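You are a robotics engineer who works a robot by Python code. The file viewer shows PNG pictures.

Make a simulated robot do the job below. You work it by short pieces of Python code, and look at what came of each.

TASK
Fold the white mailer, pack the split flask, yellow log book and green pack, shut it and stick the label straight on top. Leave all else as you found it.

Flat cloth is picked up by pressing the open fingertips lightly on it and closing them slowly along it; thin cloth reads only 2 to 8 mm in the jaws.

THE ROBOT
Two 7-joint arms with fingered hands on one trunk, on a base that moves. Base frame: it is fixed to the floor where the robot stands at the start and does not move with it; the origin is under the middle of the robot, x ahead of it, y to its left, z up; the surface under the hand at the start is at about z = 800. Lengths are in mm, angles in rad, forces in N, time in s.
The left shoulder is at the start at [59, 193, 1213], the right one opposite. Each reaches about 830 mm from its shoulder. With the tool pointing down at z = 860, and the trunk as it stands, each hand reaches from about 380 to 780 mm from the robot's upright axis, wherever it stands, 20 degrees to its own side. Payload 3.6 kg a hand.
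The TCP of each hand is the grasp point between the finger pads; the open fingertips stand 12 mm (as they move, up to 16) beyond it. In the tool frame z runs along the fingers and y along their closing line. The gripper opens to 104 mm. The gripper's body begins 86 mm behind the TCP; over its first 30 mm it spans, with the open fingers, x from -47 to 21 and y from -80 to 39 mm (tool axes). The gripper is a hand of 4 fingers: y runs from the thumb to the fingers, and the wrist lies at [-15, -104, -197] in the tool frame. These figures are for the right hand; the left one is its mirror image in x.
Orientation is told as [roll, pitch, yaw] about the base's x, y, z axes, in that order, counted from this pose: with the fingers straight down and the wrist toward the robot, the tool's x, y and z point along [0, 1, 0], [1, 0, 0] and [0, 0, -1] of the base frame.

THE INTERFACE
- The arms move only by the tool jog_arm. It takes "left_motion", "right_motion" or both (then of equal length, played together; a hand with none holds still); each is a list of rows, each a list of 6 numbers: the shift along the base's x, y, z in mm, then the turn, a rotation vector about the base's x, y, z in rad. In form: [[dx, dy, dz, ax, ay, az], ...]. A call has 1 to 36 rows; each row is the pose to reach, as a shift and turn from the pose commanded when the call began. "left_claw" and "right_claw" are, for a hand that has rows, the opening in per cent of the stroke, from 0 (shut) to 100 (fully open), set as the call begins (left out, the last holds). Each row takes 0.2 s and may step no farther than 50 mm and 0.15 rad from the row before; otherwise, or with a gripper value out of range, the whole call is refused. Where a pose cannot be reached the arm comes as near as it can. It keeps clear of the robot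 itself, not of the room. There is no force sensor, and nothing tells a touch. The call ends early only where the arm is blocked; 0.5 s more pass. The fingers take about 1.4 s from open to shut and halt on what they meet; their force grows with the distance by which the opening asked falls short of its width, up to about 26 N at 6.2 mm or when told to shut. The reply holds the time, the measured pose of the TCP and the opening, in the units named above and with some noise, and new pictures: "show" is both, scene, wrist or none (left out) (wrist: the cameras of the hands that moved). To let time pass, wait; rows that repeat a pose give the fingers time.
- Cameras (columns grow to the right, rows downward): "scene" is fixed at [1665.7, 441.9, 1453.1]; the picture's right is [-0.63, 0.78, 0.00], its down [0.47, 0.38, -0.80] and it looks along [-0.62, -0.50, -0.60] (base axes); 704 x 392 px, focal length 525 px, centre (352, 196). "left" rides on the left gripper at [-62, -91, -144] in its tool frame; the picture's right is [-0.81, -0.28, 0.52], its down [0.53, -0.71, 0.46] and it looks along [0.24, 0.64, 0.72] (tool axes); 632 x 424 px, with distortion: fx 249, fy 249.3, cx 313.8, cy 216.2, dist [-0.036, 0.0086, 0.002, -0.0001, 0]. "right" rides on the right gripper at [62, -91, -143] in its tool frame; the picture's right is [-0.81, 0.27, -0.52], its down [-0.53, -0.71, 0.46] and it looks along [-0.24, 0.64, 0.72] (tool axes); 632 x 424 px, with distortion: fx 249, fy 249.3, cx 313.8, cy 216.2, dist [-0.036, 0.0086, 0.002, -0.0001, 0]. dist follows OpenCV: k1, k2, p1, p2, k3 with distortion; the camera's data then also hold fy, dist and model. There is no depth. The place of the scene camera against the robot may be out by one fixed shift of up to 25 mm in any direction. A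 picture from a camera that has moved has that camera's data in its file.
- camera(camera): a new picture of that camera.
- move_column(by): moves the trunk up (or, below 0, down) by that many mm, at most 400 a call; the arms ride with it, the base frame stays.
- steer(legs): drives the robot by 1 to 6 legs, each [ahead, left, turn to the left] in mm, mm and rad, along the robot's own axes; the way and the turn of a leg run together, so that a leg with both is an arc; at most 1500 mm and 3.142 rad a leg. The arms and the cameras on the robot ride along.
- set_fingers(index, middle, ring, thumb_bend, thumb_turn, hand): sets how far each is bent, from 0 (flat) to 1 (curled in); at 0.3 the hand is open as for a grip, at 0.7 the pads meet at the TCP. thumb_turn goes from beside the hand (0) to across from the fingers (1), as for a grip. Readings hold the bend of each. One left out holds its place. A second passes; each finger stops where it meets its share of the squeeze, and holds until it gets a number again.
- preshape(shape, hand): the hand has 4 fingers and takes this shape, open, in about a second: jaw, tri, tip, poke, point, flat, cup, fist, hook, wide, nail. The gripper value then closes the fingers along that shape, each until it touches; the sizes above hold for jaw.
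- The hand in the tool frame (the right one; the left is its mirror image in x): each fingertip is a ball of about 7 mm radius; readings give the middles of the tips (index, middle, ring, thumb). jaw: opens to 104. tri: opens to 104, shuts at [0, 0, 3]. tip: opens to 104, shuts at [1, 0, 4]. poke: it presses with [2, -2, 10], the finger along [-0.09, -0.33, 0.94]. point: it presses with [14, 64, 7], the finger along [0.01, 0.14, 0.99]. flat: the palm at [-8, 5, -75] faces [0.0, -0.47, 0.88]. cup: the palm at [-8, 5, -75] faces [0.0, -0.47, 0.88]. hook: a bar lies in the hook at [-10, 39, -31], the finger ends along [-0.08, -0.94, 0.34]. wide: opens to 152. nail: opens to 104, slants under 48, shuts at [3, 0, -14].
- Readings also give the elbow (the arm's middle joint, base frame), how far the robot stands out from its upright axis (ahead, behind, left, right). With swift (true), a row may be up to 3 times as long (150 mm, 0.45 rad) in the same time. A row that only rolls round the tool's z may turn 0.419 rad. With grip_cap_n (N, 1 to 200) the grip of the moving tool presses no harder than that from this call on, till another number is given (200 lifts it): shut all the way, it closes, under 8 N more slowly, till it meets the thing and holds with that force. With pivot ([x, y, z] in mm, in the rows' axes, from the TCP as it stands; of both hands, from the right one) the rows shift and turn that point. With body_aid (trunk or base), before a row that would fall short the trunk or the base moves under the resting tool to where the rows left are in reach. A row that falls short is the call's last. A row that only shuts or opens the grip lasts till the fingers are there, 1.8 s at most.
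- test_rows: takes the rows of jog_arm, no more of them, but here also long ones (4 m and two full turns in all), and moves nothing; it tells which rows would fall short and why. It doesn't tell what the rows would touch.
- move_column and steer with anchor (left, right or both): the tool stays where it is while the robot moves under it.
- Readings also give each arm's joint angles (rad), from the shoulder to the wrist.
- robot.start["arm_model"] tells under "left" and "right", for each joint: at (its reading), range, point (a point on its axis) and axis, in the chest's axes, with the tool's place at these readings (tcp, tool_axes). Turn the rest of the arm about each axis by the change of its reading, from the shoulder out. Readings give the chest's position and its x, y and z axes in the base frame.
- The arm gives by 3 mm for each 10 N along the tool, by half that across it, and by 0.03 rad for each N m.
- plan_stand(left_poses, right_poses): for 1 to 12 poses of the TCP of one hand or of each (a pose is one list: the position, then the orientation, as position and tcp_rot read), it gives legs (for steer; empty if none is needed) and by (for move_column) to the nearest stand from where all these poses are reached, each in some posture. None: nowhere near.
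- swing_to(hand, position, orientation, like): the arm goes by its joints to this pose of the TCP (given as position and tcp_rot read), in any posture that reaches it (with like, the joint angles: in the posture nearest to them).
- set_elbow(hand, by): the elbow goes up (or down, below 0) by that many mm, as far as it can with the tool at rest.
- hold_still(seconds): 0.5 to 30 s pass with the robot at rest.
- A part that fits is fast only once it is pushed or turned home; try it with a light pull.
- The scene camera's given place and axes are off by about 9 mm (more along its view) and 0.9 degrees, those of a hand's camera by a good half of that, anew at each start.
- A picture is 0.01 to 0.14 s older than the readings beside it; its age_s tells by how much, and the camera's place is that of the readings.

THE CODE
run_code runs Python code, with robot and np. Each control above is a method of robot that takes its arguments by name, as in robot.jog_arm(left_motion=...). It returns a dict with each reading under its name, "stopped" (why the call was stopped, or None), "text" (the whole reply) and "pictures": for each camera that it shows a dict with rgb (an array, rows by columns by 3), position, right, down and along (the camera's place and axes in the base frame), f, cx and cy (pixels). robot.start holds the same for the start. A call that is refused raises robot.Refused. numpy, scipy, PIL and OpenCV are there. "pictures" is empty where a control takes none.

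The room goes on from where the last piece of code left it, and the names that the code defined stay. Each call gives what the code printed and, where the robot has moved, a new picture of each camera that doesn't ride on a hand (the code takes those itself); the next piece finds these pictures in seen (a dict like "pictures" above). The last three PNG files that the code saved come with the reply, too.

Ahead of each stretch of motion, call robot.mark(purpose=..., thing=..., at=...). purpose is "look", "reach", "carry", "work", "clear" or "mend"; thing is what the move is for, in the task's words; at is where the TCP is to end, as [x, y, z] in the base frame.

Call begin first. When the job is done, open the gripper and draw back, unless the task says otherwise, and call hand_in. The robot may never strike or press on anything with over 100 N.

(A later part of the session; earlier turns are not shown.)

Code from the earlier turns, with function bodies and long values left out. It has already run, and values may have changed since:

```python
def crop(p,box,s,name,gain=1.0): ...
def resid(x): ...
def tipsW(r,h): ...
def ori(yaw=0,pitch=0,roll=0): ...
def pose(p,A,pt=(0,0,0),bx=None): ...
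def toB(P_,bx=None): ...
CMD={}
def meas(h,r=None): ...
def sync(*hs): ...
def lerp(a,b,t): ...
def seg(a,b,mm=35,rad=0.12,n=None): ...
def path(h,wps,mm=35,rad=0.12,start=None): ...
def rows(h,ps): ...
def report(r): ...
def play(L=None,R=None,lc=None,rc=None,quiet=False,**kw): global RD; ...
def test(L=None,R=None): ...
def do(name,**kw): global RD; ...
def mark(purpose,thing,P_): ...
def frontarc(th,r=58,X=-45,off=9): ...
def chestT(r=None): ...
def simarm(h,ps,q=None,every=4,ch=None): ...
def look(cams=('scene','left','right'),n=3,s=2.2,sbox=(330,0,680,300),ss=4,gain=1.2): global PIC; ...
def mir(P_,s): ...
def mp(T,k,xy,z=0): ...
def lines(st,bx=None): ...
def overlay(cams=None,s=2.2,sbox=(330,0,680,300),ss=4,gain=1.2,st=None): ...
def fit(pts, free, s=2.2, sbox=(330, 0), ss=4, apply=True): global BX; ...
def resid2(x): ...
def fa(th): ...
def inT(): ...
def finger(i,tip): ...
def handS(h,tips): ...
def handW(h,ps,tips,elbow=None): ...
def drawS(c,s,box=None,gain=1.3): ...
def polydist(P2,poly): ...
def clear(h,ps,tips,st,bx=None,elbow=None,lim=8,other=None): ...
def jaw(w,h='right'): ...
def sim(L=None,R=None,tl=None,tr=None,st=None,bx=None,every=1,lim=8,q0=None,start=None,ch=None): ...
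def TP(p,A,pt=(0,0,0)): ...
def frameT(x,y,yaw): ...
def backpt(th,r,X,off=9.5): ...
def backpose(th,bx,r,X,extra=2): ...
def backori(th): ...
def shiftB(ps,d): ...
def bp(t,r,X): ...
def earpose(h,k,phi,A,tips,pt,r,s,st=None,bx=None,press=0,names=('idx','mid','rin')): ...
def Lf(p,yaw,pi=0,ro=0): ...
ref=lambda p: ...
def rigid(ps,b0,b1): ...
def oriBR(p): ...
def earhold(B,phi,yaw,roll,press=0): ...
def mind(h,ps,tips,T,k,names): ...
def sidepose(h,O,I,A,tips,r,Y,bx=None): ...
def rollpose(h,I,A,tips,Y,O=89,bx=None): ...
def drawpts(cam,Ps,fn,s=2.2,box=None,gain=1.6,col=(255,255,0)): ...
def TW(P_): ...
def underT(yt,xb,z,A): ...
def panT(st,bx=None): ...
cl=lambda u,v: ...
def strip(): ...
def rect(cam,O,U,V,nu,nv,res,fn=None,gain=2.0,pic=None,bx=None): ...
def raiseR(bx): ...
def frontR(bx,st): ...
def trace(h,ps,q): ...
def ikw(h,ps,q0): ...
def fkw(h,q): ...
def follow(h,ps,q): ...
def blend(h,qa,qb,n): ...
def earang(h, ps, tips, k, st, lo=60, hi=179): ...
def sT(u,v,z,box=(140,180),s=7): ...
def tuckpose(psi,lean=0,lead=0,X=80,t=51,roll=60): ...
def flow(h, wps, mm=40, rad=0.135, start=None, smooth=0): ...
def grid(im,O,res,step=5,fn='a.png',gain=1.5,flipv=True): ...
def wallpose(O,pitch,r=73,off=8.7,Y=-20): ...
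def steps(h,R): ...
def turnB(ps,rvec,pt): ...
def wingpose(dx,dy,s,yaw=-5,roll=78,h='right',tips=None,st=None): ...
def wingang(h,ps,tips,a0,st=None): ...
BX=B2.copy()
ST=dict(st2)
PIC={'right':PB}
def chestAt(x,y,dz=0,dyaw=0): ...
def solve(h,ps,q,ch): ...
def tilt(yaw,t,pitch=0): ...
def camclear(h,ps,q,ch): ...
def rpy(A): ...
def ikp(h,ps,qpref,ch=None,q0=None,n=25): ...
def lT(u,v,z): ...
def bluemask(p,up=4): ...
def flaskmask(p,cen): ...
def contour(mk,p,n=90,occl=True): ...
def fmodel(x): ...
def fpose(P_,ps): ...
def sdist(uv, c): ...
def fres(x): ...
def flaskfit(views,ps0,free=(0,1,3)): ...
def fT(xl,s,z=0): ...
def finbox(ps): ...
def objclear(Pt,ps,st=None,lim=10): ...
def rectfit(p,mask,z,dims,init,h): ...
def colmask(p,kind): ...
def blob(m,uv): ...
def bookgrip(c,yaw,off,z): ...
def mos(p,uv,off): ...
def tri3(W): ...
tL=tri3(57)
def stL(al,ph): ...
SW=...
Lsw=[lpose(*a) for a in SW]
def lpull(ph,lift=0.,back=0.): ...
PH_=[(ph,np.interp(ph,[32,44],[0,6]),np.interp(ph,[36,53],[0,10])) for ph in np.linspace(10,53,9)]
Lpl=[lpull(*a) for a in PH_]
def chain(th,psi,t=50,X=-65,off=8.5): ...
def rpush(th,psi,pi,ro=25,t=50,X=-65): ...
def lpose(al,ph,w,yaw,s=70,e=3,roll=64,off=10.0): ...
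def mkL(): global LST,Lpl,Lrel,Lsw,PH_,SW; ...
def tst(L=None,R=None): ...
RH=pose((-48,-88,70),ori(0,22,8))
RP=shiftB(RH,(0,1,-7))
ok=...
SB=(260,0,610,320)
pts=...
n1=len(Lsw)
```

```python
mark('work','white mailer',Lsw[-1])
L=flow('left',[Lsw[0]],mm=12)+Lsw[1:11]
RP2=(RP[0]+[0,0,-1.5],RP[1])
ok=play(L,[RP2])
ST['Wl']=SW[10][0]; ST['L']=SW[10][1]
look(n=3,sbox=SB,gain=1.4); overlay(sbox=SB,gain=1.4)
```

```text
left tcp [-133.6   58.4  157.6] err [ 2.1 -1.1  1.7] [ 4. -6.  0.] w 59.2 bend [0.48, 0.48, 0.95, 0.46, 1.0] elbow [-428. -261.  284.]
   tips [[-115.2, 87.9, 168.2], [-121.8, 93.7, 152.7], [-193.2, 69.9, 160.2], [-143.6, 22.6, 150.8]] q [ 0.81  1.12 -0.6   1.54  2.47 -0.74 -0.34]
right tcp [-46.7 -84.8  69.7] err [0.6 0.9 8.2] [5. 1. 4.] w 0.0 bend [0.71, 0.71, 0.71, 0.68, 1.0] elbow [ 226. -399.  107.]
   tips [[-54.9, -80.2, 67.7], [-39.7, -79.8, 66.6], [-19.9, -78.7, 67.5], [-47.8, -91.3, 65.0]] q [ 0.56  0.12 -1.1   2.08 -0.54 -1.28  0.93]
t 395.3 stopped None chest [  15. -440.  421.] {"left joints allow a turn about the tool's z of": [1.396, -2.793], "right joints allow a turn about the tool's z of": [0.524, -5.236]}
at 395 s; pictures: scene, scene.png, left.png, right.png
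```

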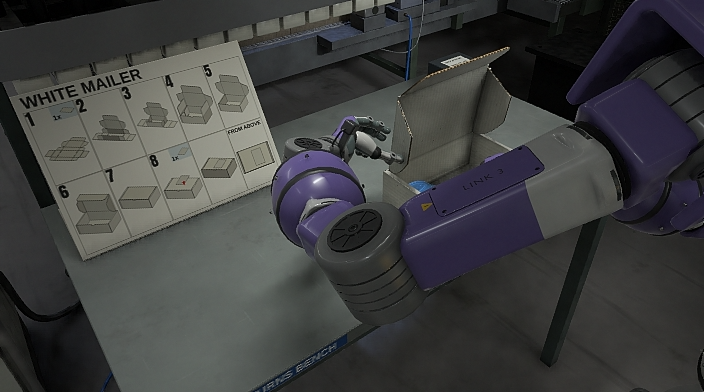

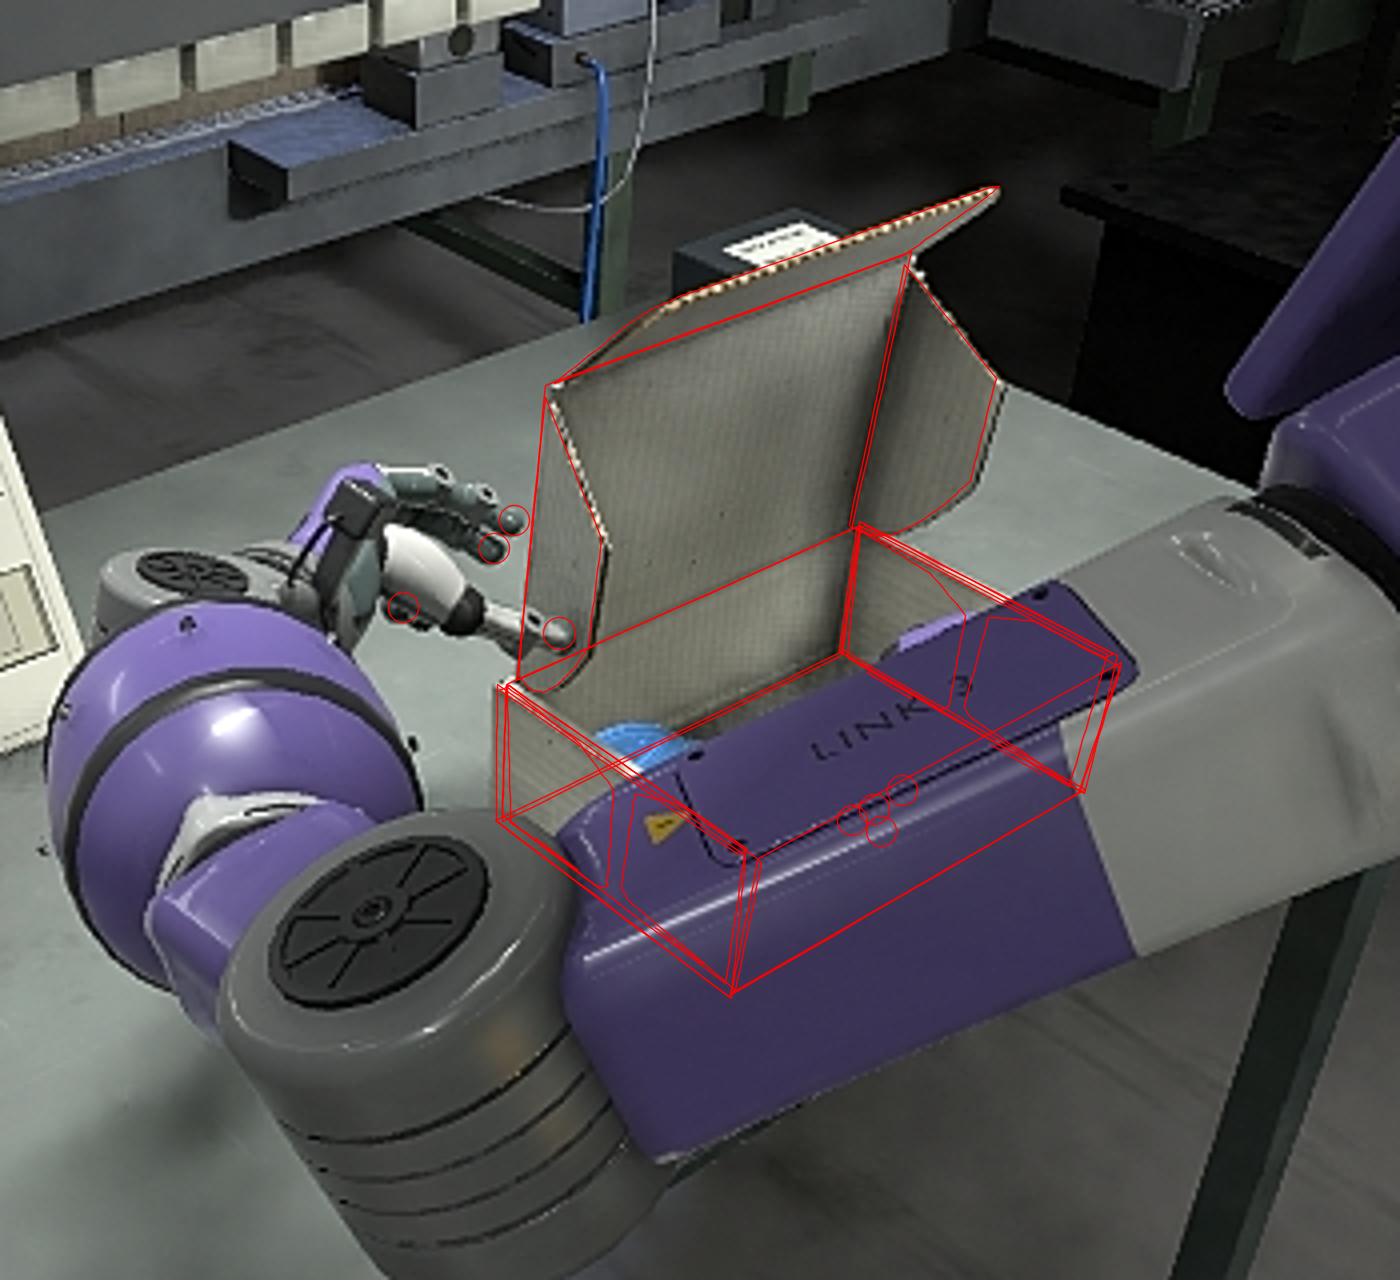

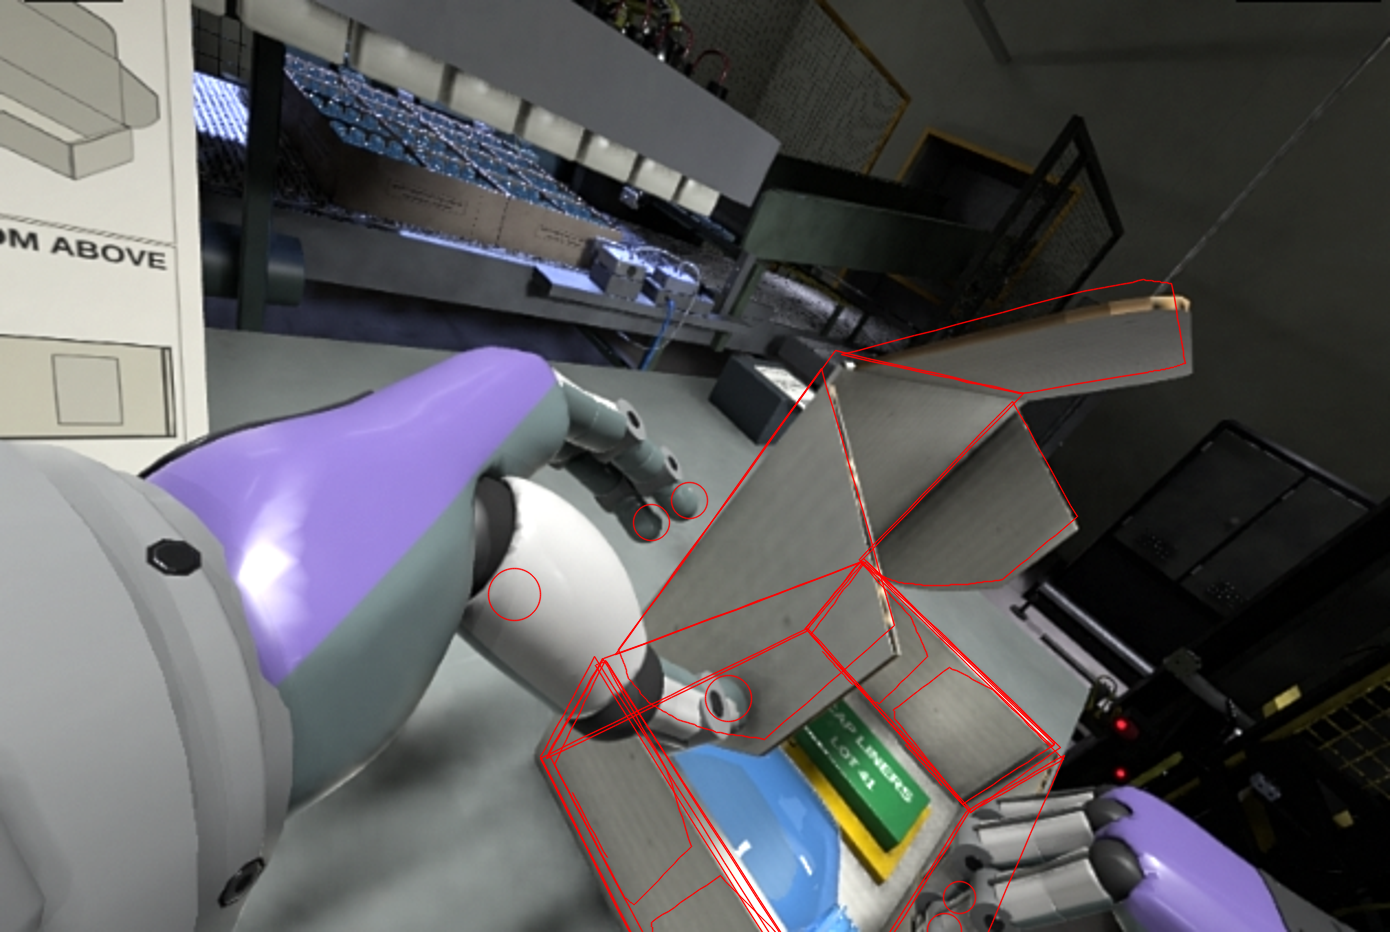

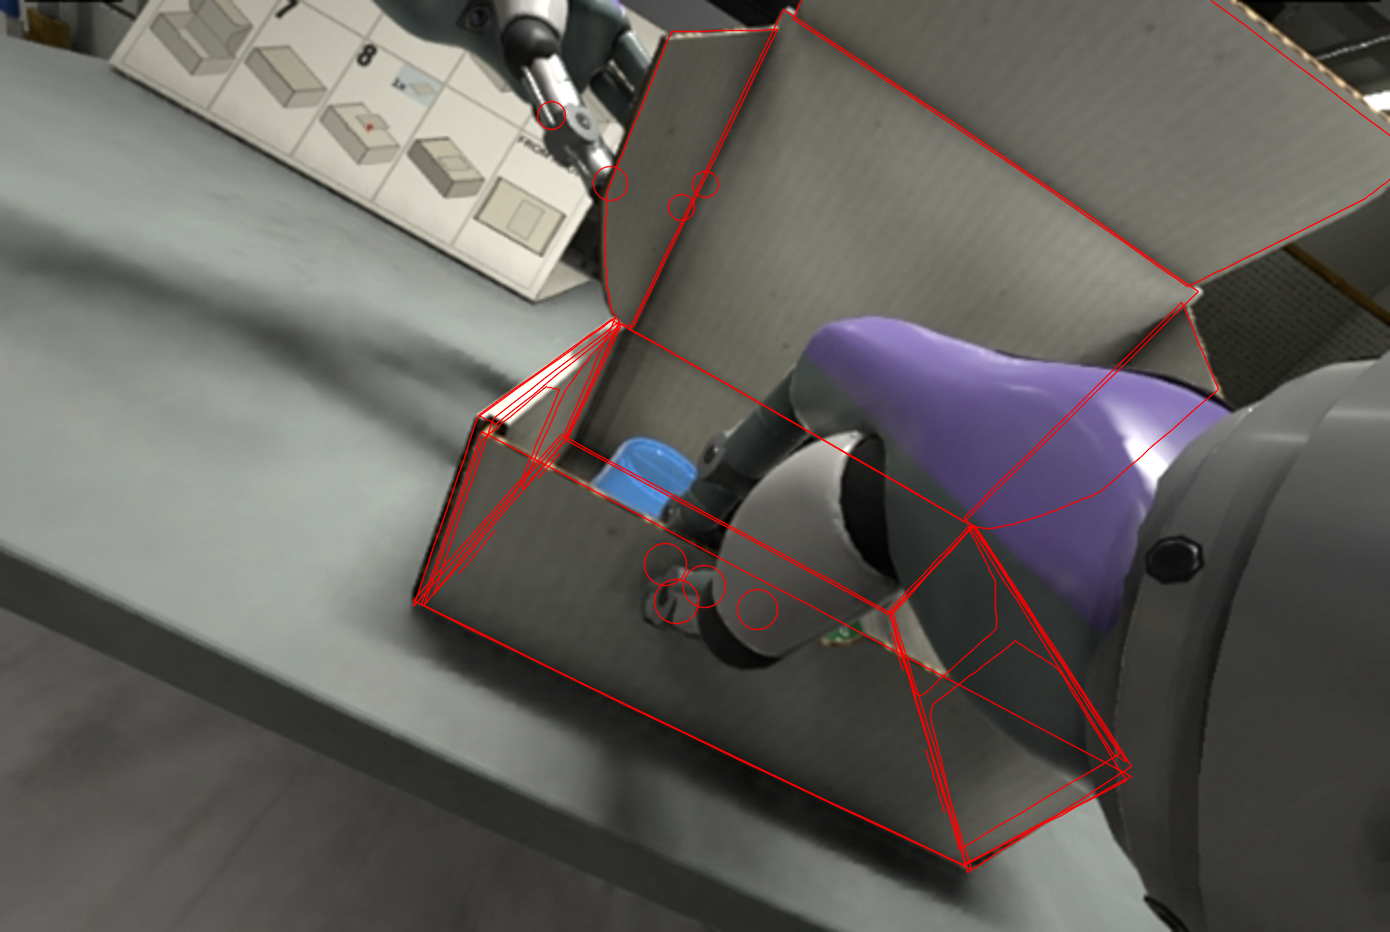

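```python
Lsw[-1]=shiftB(Lsw[-1],(1.5,0,0))
Lpl=[lpull(*a) for a in PH_]
mark('work','white mailer',Lpl[-1])
ok=play(Lsw[11:]+Lpl[:2])
ST['Wl']=92; ST['L']=PH_[1][0]
look(n=3,sbox=SB,gain=1.4); overlay(sbox=SB,gain=1.4)
crop(PIC['right'],(200,0,400,220),6,'right.png',1.6)
```

```text
left tcp [-112.7   39.6  149.3] err [-1.1 -0.9  0.6] [ 3. -1. -1.] w 58.8 bend [0.46, 0.48, 0.95, 0.49, 0.99] elbow [-425. -275.  269.]
   tips [[-91.6, 68.4, 165.6], [-98.8, 74.4, 150.9], [-171.4, 53.9, 155.5], [-123.9, 5.2, 136.9]] q [ 0.71  1.09 -0.54  1.63  2.49 -0.68 -0.57]
right tcp [-49.  -84.2  68.8] err [-1.7  1.5  7.3] [4. 3. 7.] w 0.0 bend [0.71, 0.71, 0.71, 0.68, 1.0] elbow [ 226. -398.  104.]
   tips [[-56.0, -79.5, 67.6], [-38.7, -78.8, 65.0], [-22.2, -78.0, 66.6], [-50.1, -90.8, 64.1]] q [ 0.56  0.12 -1.1   2.08 -0.54 -1.28  0.93]
t 396.7 stopped None chest [  15. -440.  420.] {"left joints allow a turn about the tool's z of": [1.571, -0.524]}
at 397 s; pictures: scene, scene.png, left.png, right.png
```

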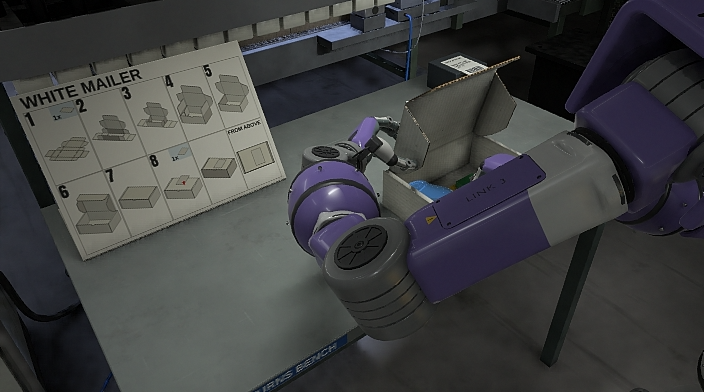

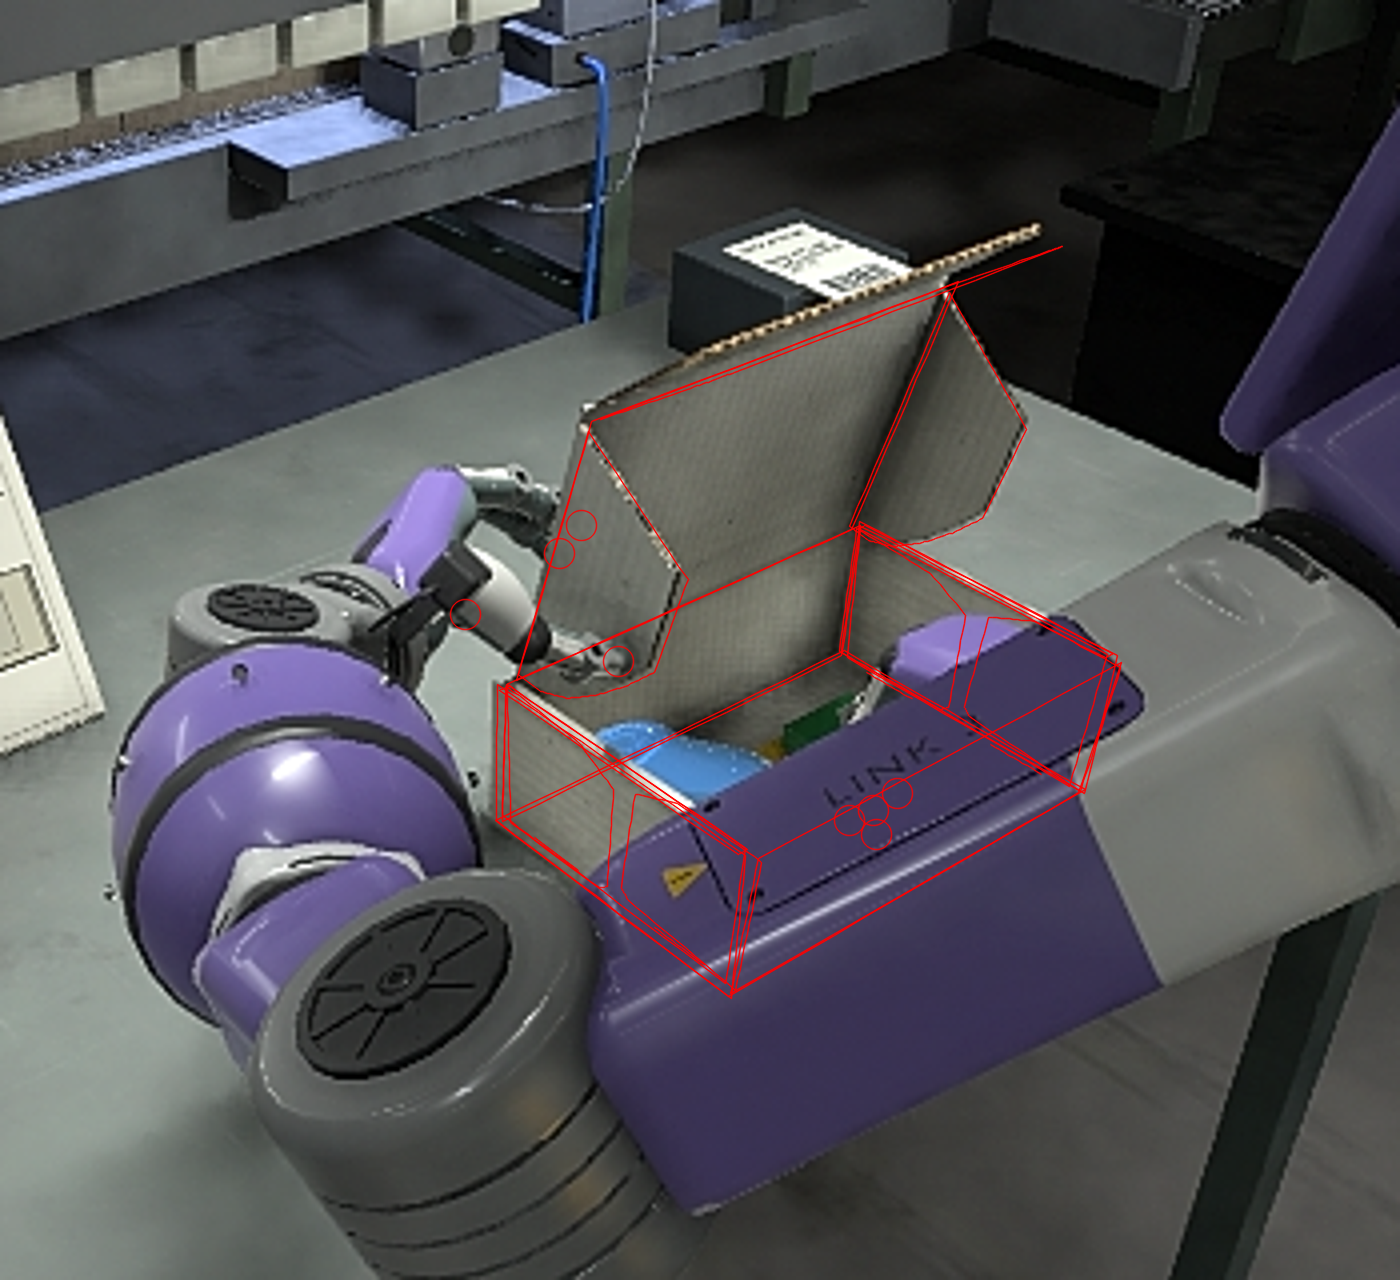

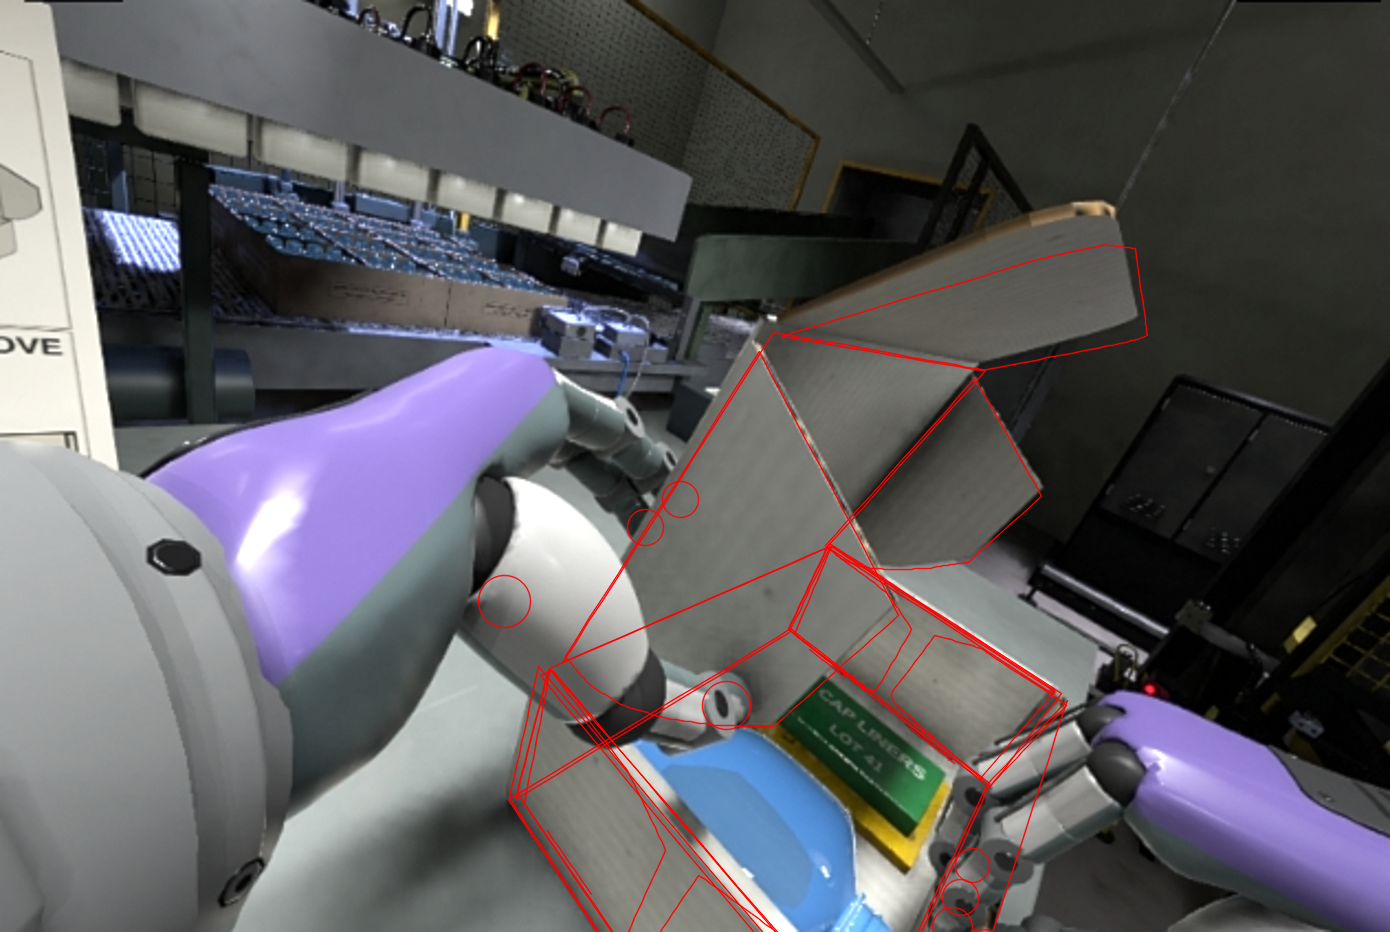

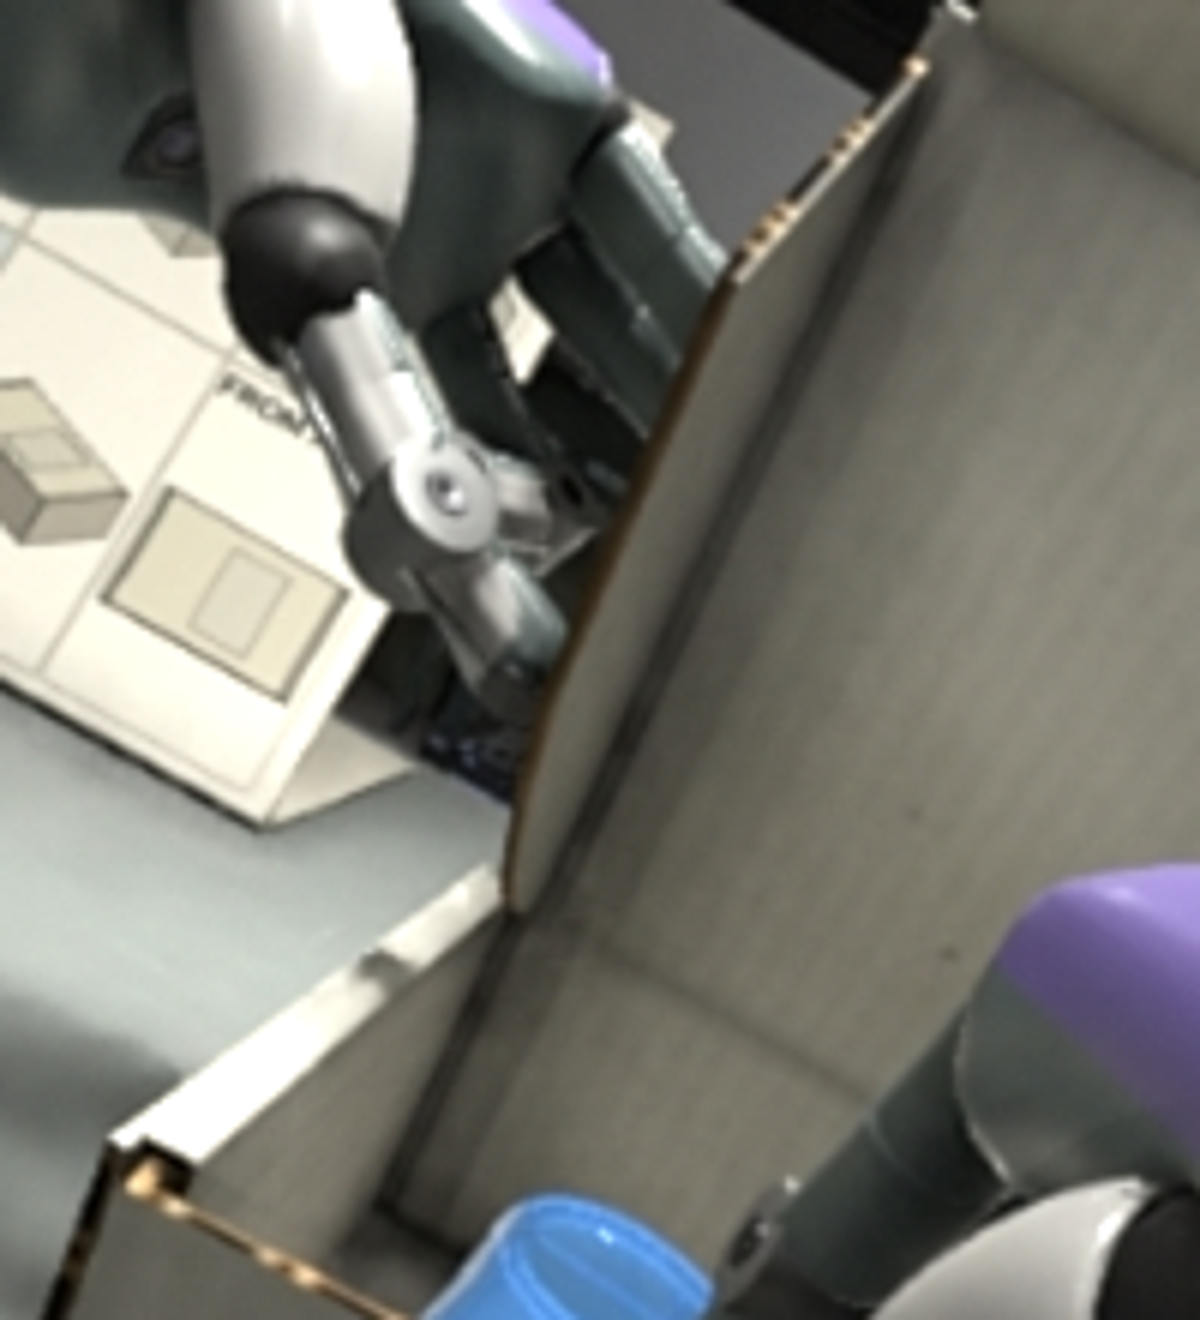

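```python
def cp(u,v): return ((200+u/6)*2.2,v/6*2.2)
pts=[('right','Wl',(-189.1,291.9),cp(735,288)),('right','Wl',(-116.5,318),cp(922,70)),('right','F',(-123.2,-164.8),cp(135,1180)),
 ('scene','L',(-116.5,325),(587,410)),('scene','L',(116.5,325),(946,280)),('scene','Wl',(-189.1,291.9),(679,570)),('scene','Wr',(189.1,291.9),(1025,422)),('scene','base',(-126,82),(496,818)),
 ('left','Wl',(-189.1,291.9),(898,603))]
st_,bx_=fit(pts,['x','y','yaw','L','Wl'],sbox=SB,apply=False)
st_,bx_=fit(pts,['L','Wl'],sbox=SB,apply=False)
```

```text
{'x': 1.2, 'y': -0.9, 'yaw': 0.4, 'L': 13.4, 'Wl': 89.2} res [0.8 0.7 4.2 1.3 1.9 1.  0.9 1.3 1.3]
{'L': 13.8, 'Wl': 90.5} res [2.3 1.6 2.6 1.5 1.7 0.8 0.6 0.7 3.4]
at 397 s; pictures: none, as the robot has not moved
```

```python
PH2=[(17,-3.2,0),(22,-3.5,0),(27,-3.5,0),(32,-3.5,0),(37,-2,3)]
L=[lpull(*a) for a in PH2]
print(tst(L),steps('left',L))
ok=play(L)
ST['Wl']=92; ST['L']=34
look(n=3,sbox=SB,gain=1.4); overlay(('scene',),sbox=SB,gain=1.4)
```

```text
every row is in reach [6.8  0.09]
left tcp [-112.1   18.8  131.9] err [-1.7  0.6  2. ] [-1.  1.  2.] w 54.0 bend [0.46, 0.49, 0.98, 0.51, 1.0] elbow [-406. -325.  214.]
   tips [[-92.2, 41.6, 156.8], [-100.3, 49.7, 144.0], [-174.8, 29.3, 144.0], [-121.2, -5.0, 111.4]] q [ 0.37  0.9  -0.17  1.7   2.42 -0.69 -0.93]
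right tcp [-49.  -84.2  68.7] err [-1.7  1.5  7.2] [4. 3. 7.] w 0.0 bend [0.71, 0.71, 0.71, 0.68, 1.0] elbow [ 229. -401.  105.]
   tips [[-56.0, -79.5, 67.5], [-38.7, -78.8, 64.9], [-22.2, -78.0, 66.5], [-50.1, -90.8, 64.0]] q [ 0.56  0.12 -1.1   2.08 -0.54 -1.27  0.93]
t 398.2 stopped None chest [  16. -441.  421.] {"left joints allow a turn about the tool's z of": [2.443, -0.524]}
at 398 s; pictures: scene, left.png, right.png, scene.png
```

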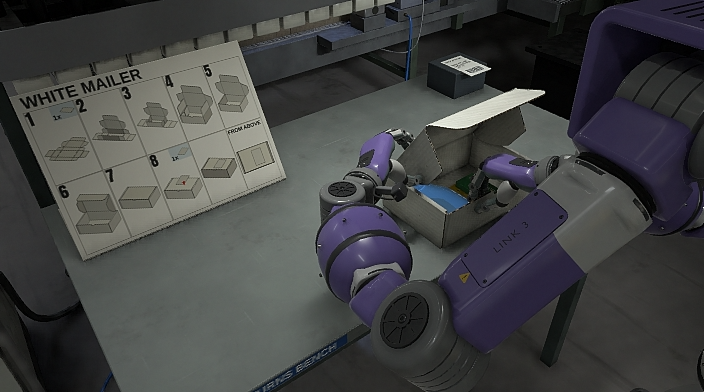

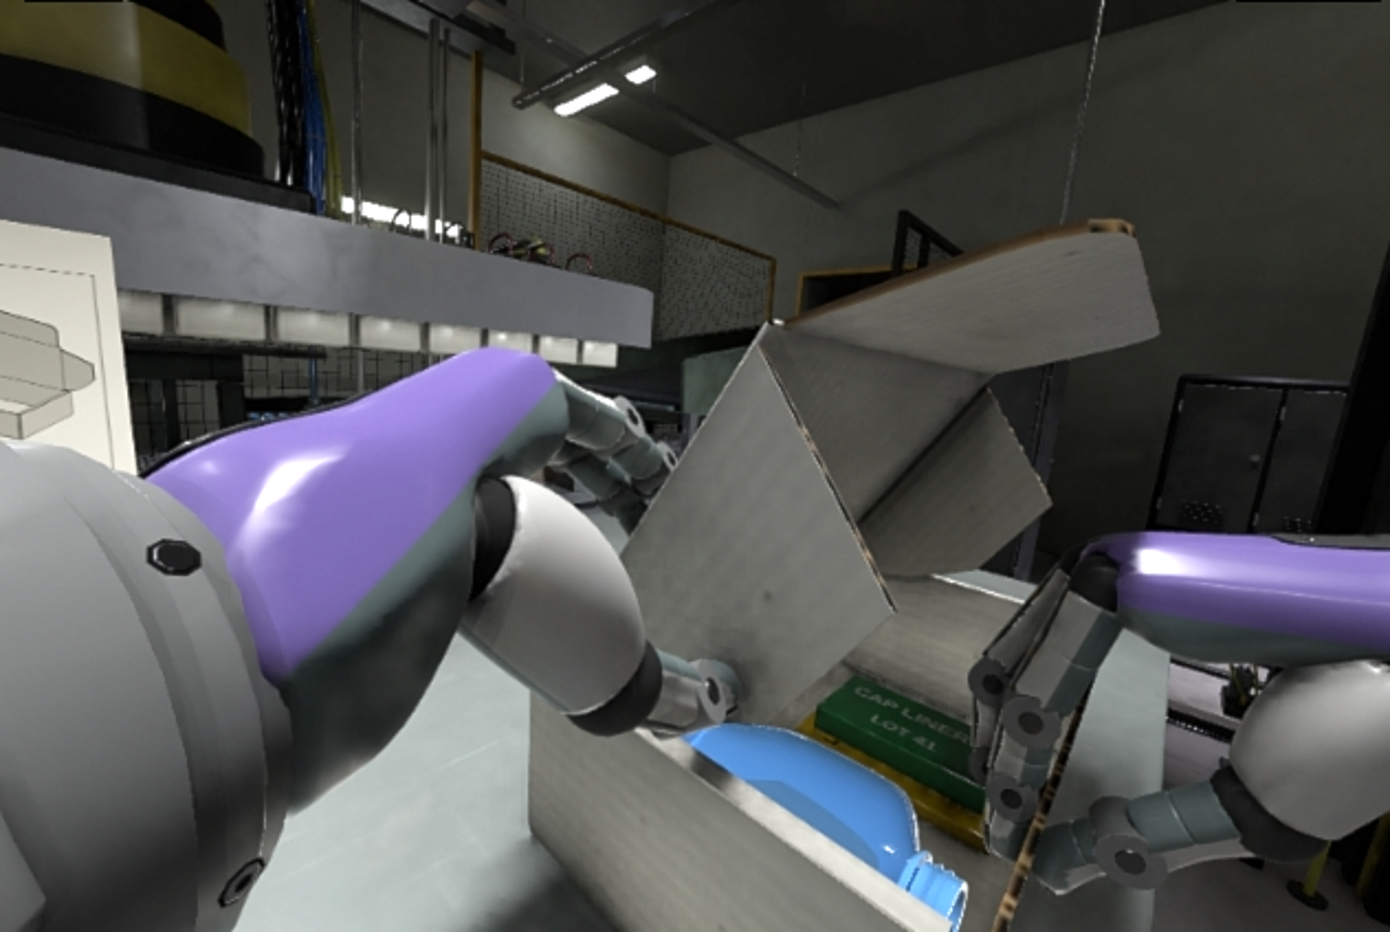

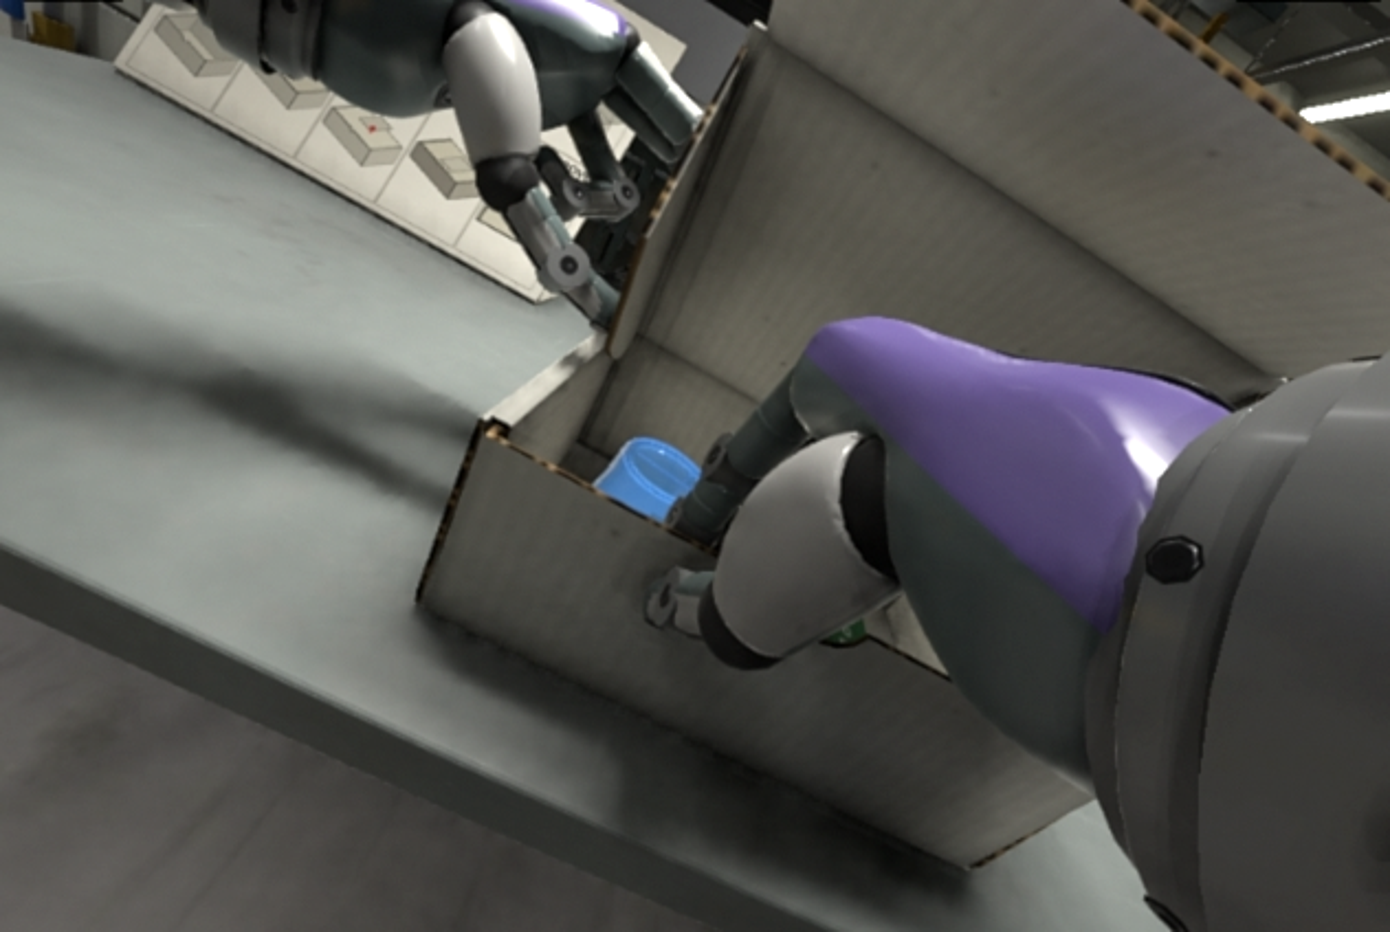

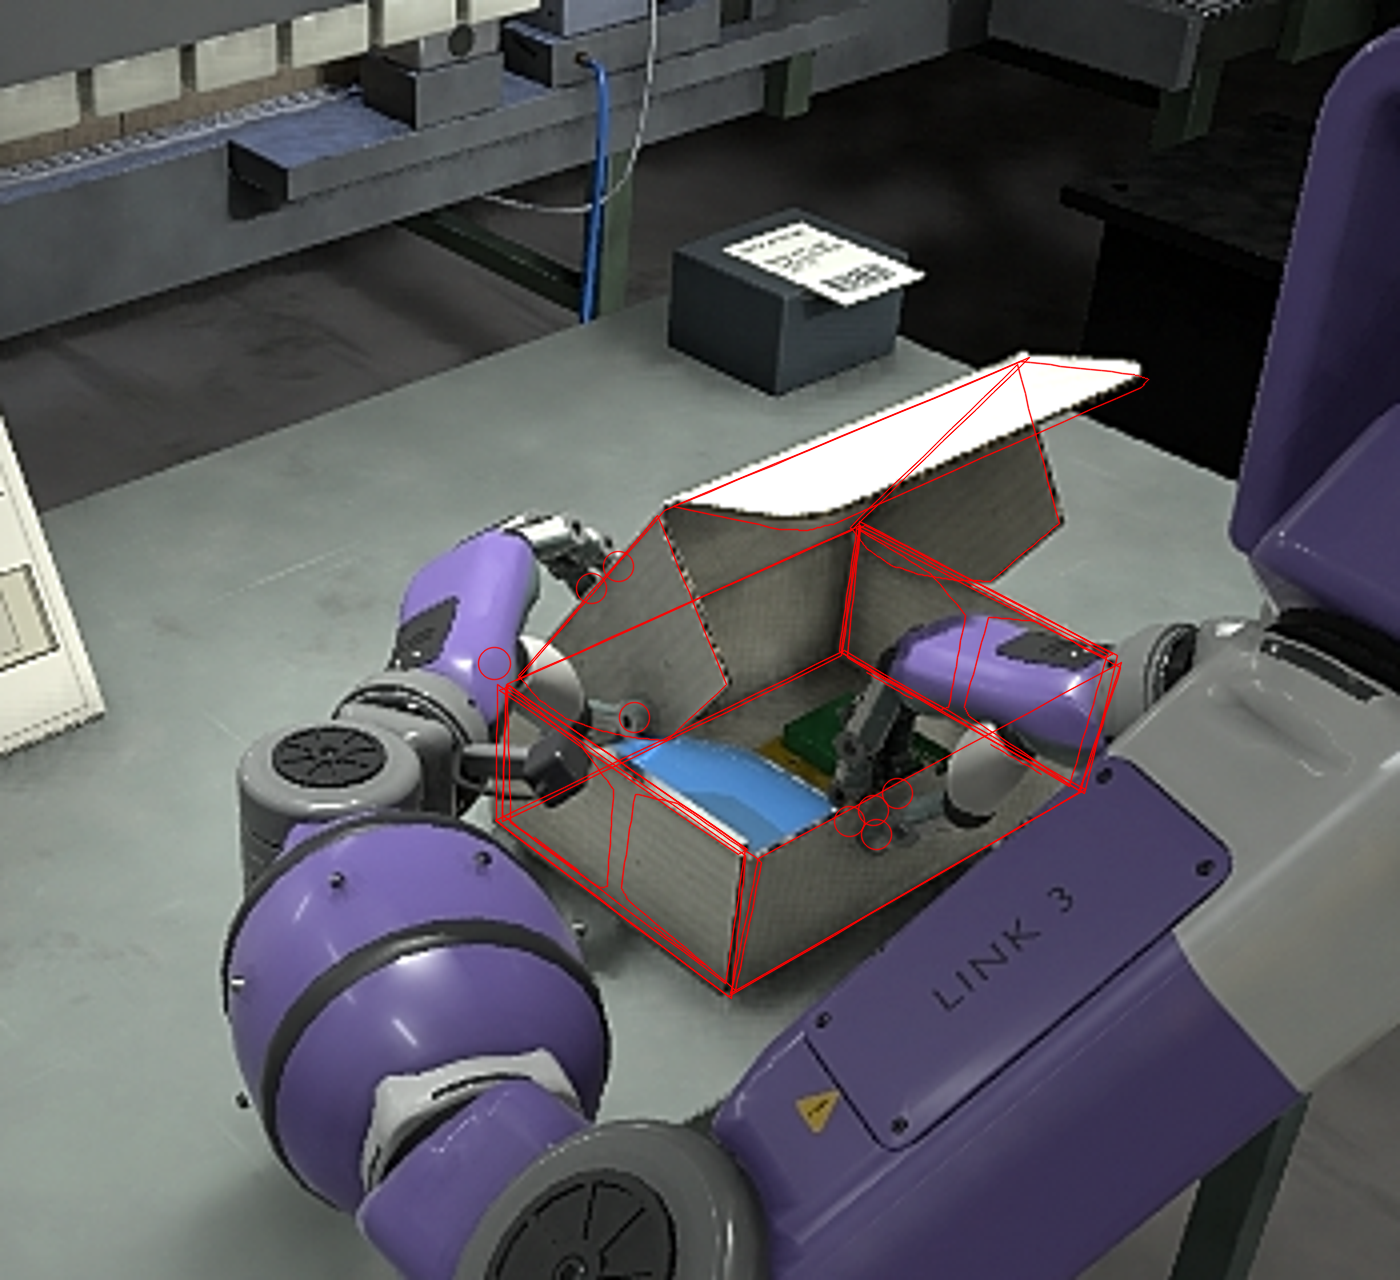

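```python
ST['T']=38.5
PH3=[(42,3,7),(47,8,12),(52,11,17),(57,12,22)]
L=[lpull(*a) for a in PH3]
print(tst(L),steps('left',L))
sim(L=L,R=[CMD['right']],st=lambda i:stL(90,PH3[i][0]-3.5),lim=14)
bad=[{k:v for k,v in clear('left',ps,tL,stL(90,50),lim=2).items() if k in('Ol','Il','EFl','EBl')} for ps in L]; print(bad)
if not any(bad):
    ok=play(L+[L[-1]]*3)
    ST['Wl']=89; ST['L']=53
    look(n=3,sbox=SB,gain=1.4); overlay(('scene',),sbox=SB,gain=1.4)
```

```text
every row is in reach [6.08 0.09]
0  L q4=1.7 q6=-0.8 {L: mid6:-4o, Ol: th6:12i, Il: th6:11o, Wl: th6:-2o} R q4=2.1 q6=-1.3 {F: th6:-4o}
1  L q4=1.6 q6=-0.8 {L: mid6:-4o, Ol: th6:9i, Il: th6:9i, Wl: th6:3o} R q4=2.1 q6=-1.3 {F: th6:-4o}
2  L q4=1.6 q6=-0.9 {L: mid6:-5o, Ol: th6:6o, Il: th6:7i, Wl: th6:6o} R q4=2.1 q6=-1.3 {F: th6:-4o}
3  L q4=1.6 q6=-0.9 {L: mid6:-5o, EFl: th6:11o, Ol: th6:2o, Il: th6:5i, Wl: th6:7o} R q4=2.1 q6=-1.3 {F: th6:-4o}
[{}, {}, {}, {'Ol': 'th6:1o'}]
at 398 s; pictures: scene
```

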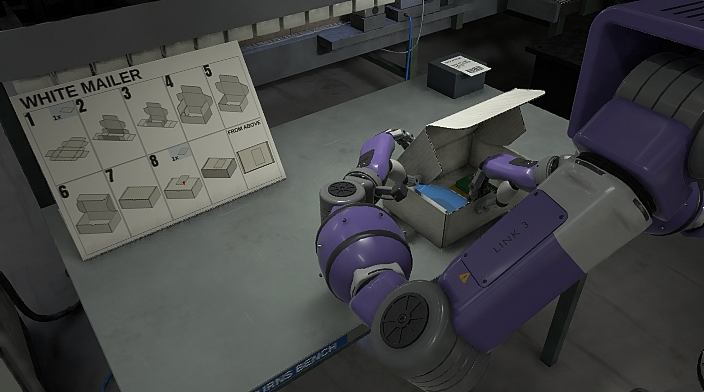

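```python
PH3=[(42,3,8),(47,8,14),(52,11,20),(57,13,27)]
L=[lpull(*a) for a in PH3]
print(tst(L),steps('left',L))
bad=[{k:v for k,v in clear('left',ps,tL,stL(90,50),lim=3).items() if k in('Ol','Il','EFl','EBl')} for ps in L]; print(bad)
if not any(bad):
    ok=play(L+[L[-1]]*2)
    ST['Wl']=89; ST['L']=53
    look(n=3,sbox=SB,gain=1.4); overlay(('scene',),sbox=SB,gain=1.4)
```

```text
every row is in reach [5.7  0.09]
[{}, {}, {}, {}]
left tcp [-119.8    3.   120. ] err [-1.6  1.2  2.2] [ 7. -4.  5.] w 57.7 bend [0.48, 0.47, 0.95, 0.48, 1.0] elbow [-413. -293.  238.]
   tips [[-93.7, 20.2, 138.1], [-98.4, 34.0, 128.1], [-173.4, 26.3, 135.9], [-138.0, -22.3, 102.0]] q [ 0.55  0.98 -0.32  1.6   2.34 -0.92 -0.84]
right tcp [-49.3 -84.2  68.6] err [-1.9  1.5  7.1] [4. 3. 7.] w 0.0 bend [0.71, 0.71, 0.71, 0.68, 1.0] elbow [ 229. -399.  110.]
   tips [[-56.2, -79.4, 67.4], [-38.9, -78.7, 64.8], [-23.7, -77.3, 65.3], [-50.3, -90.7, 63.9]] q [ 0.56  0.12 -1.1   2.07 -0.54 -1.27  0.93]
t 399.9 stopped None chest [  16. -441.  421.] {"left joints allow a turn about the tool's z of": [2.269, -0.524]}
at 400 s; pictures: scene, left.png, right.png, scene.png
```

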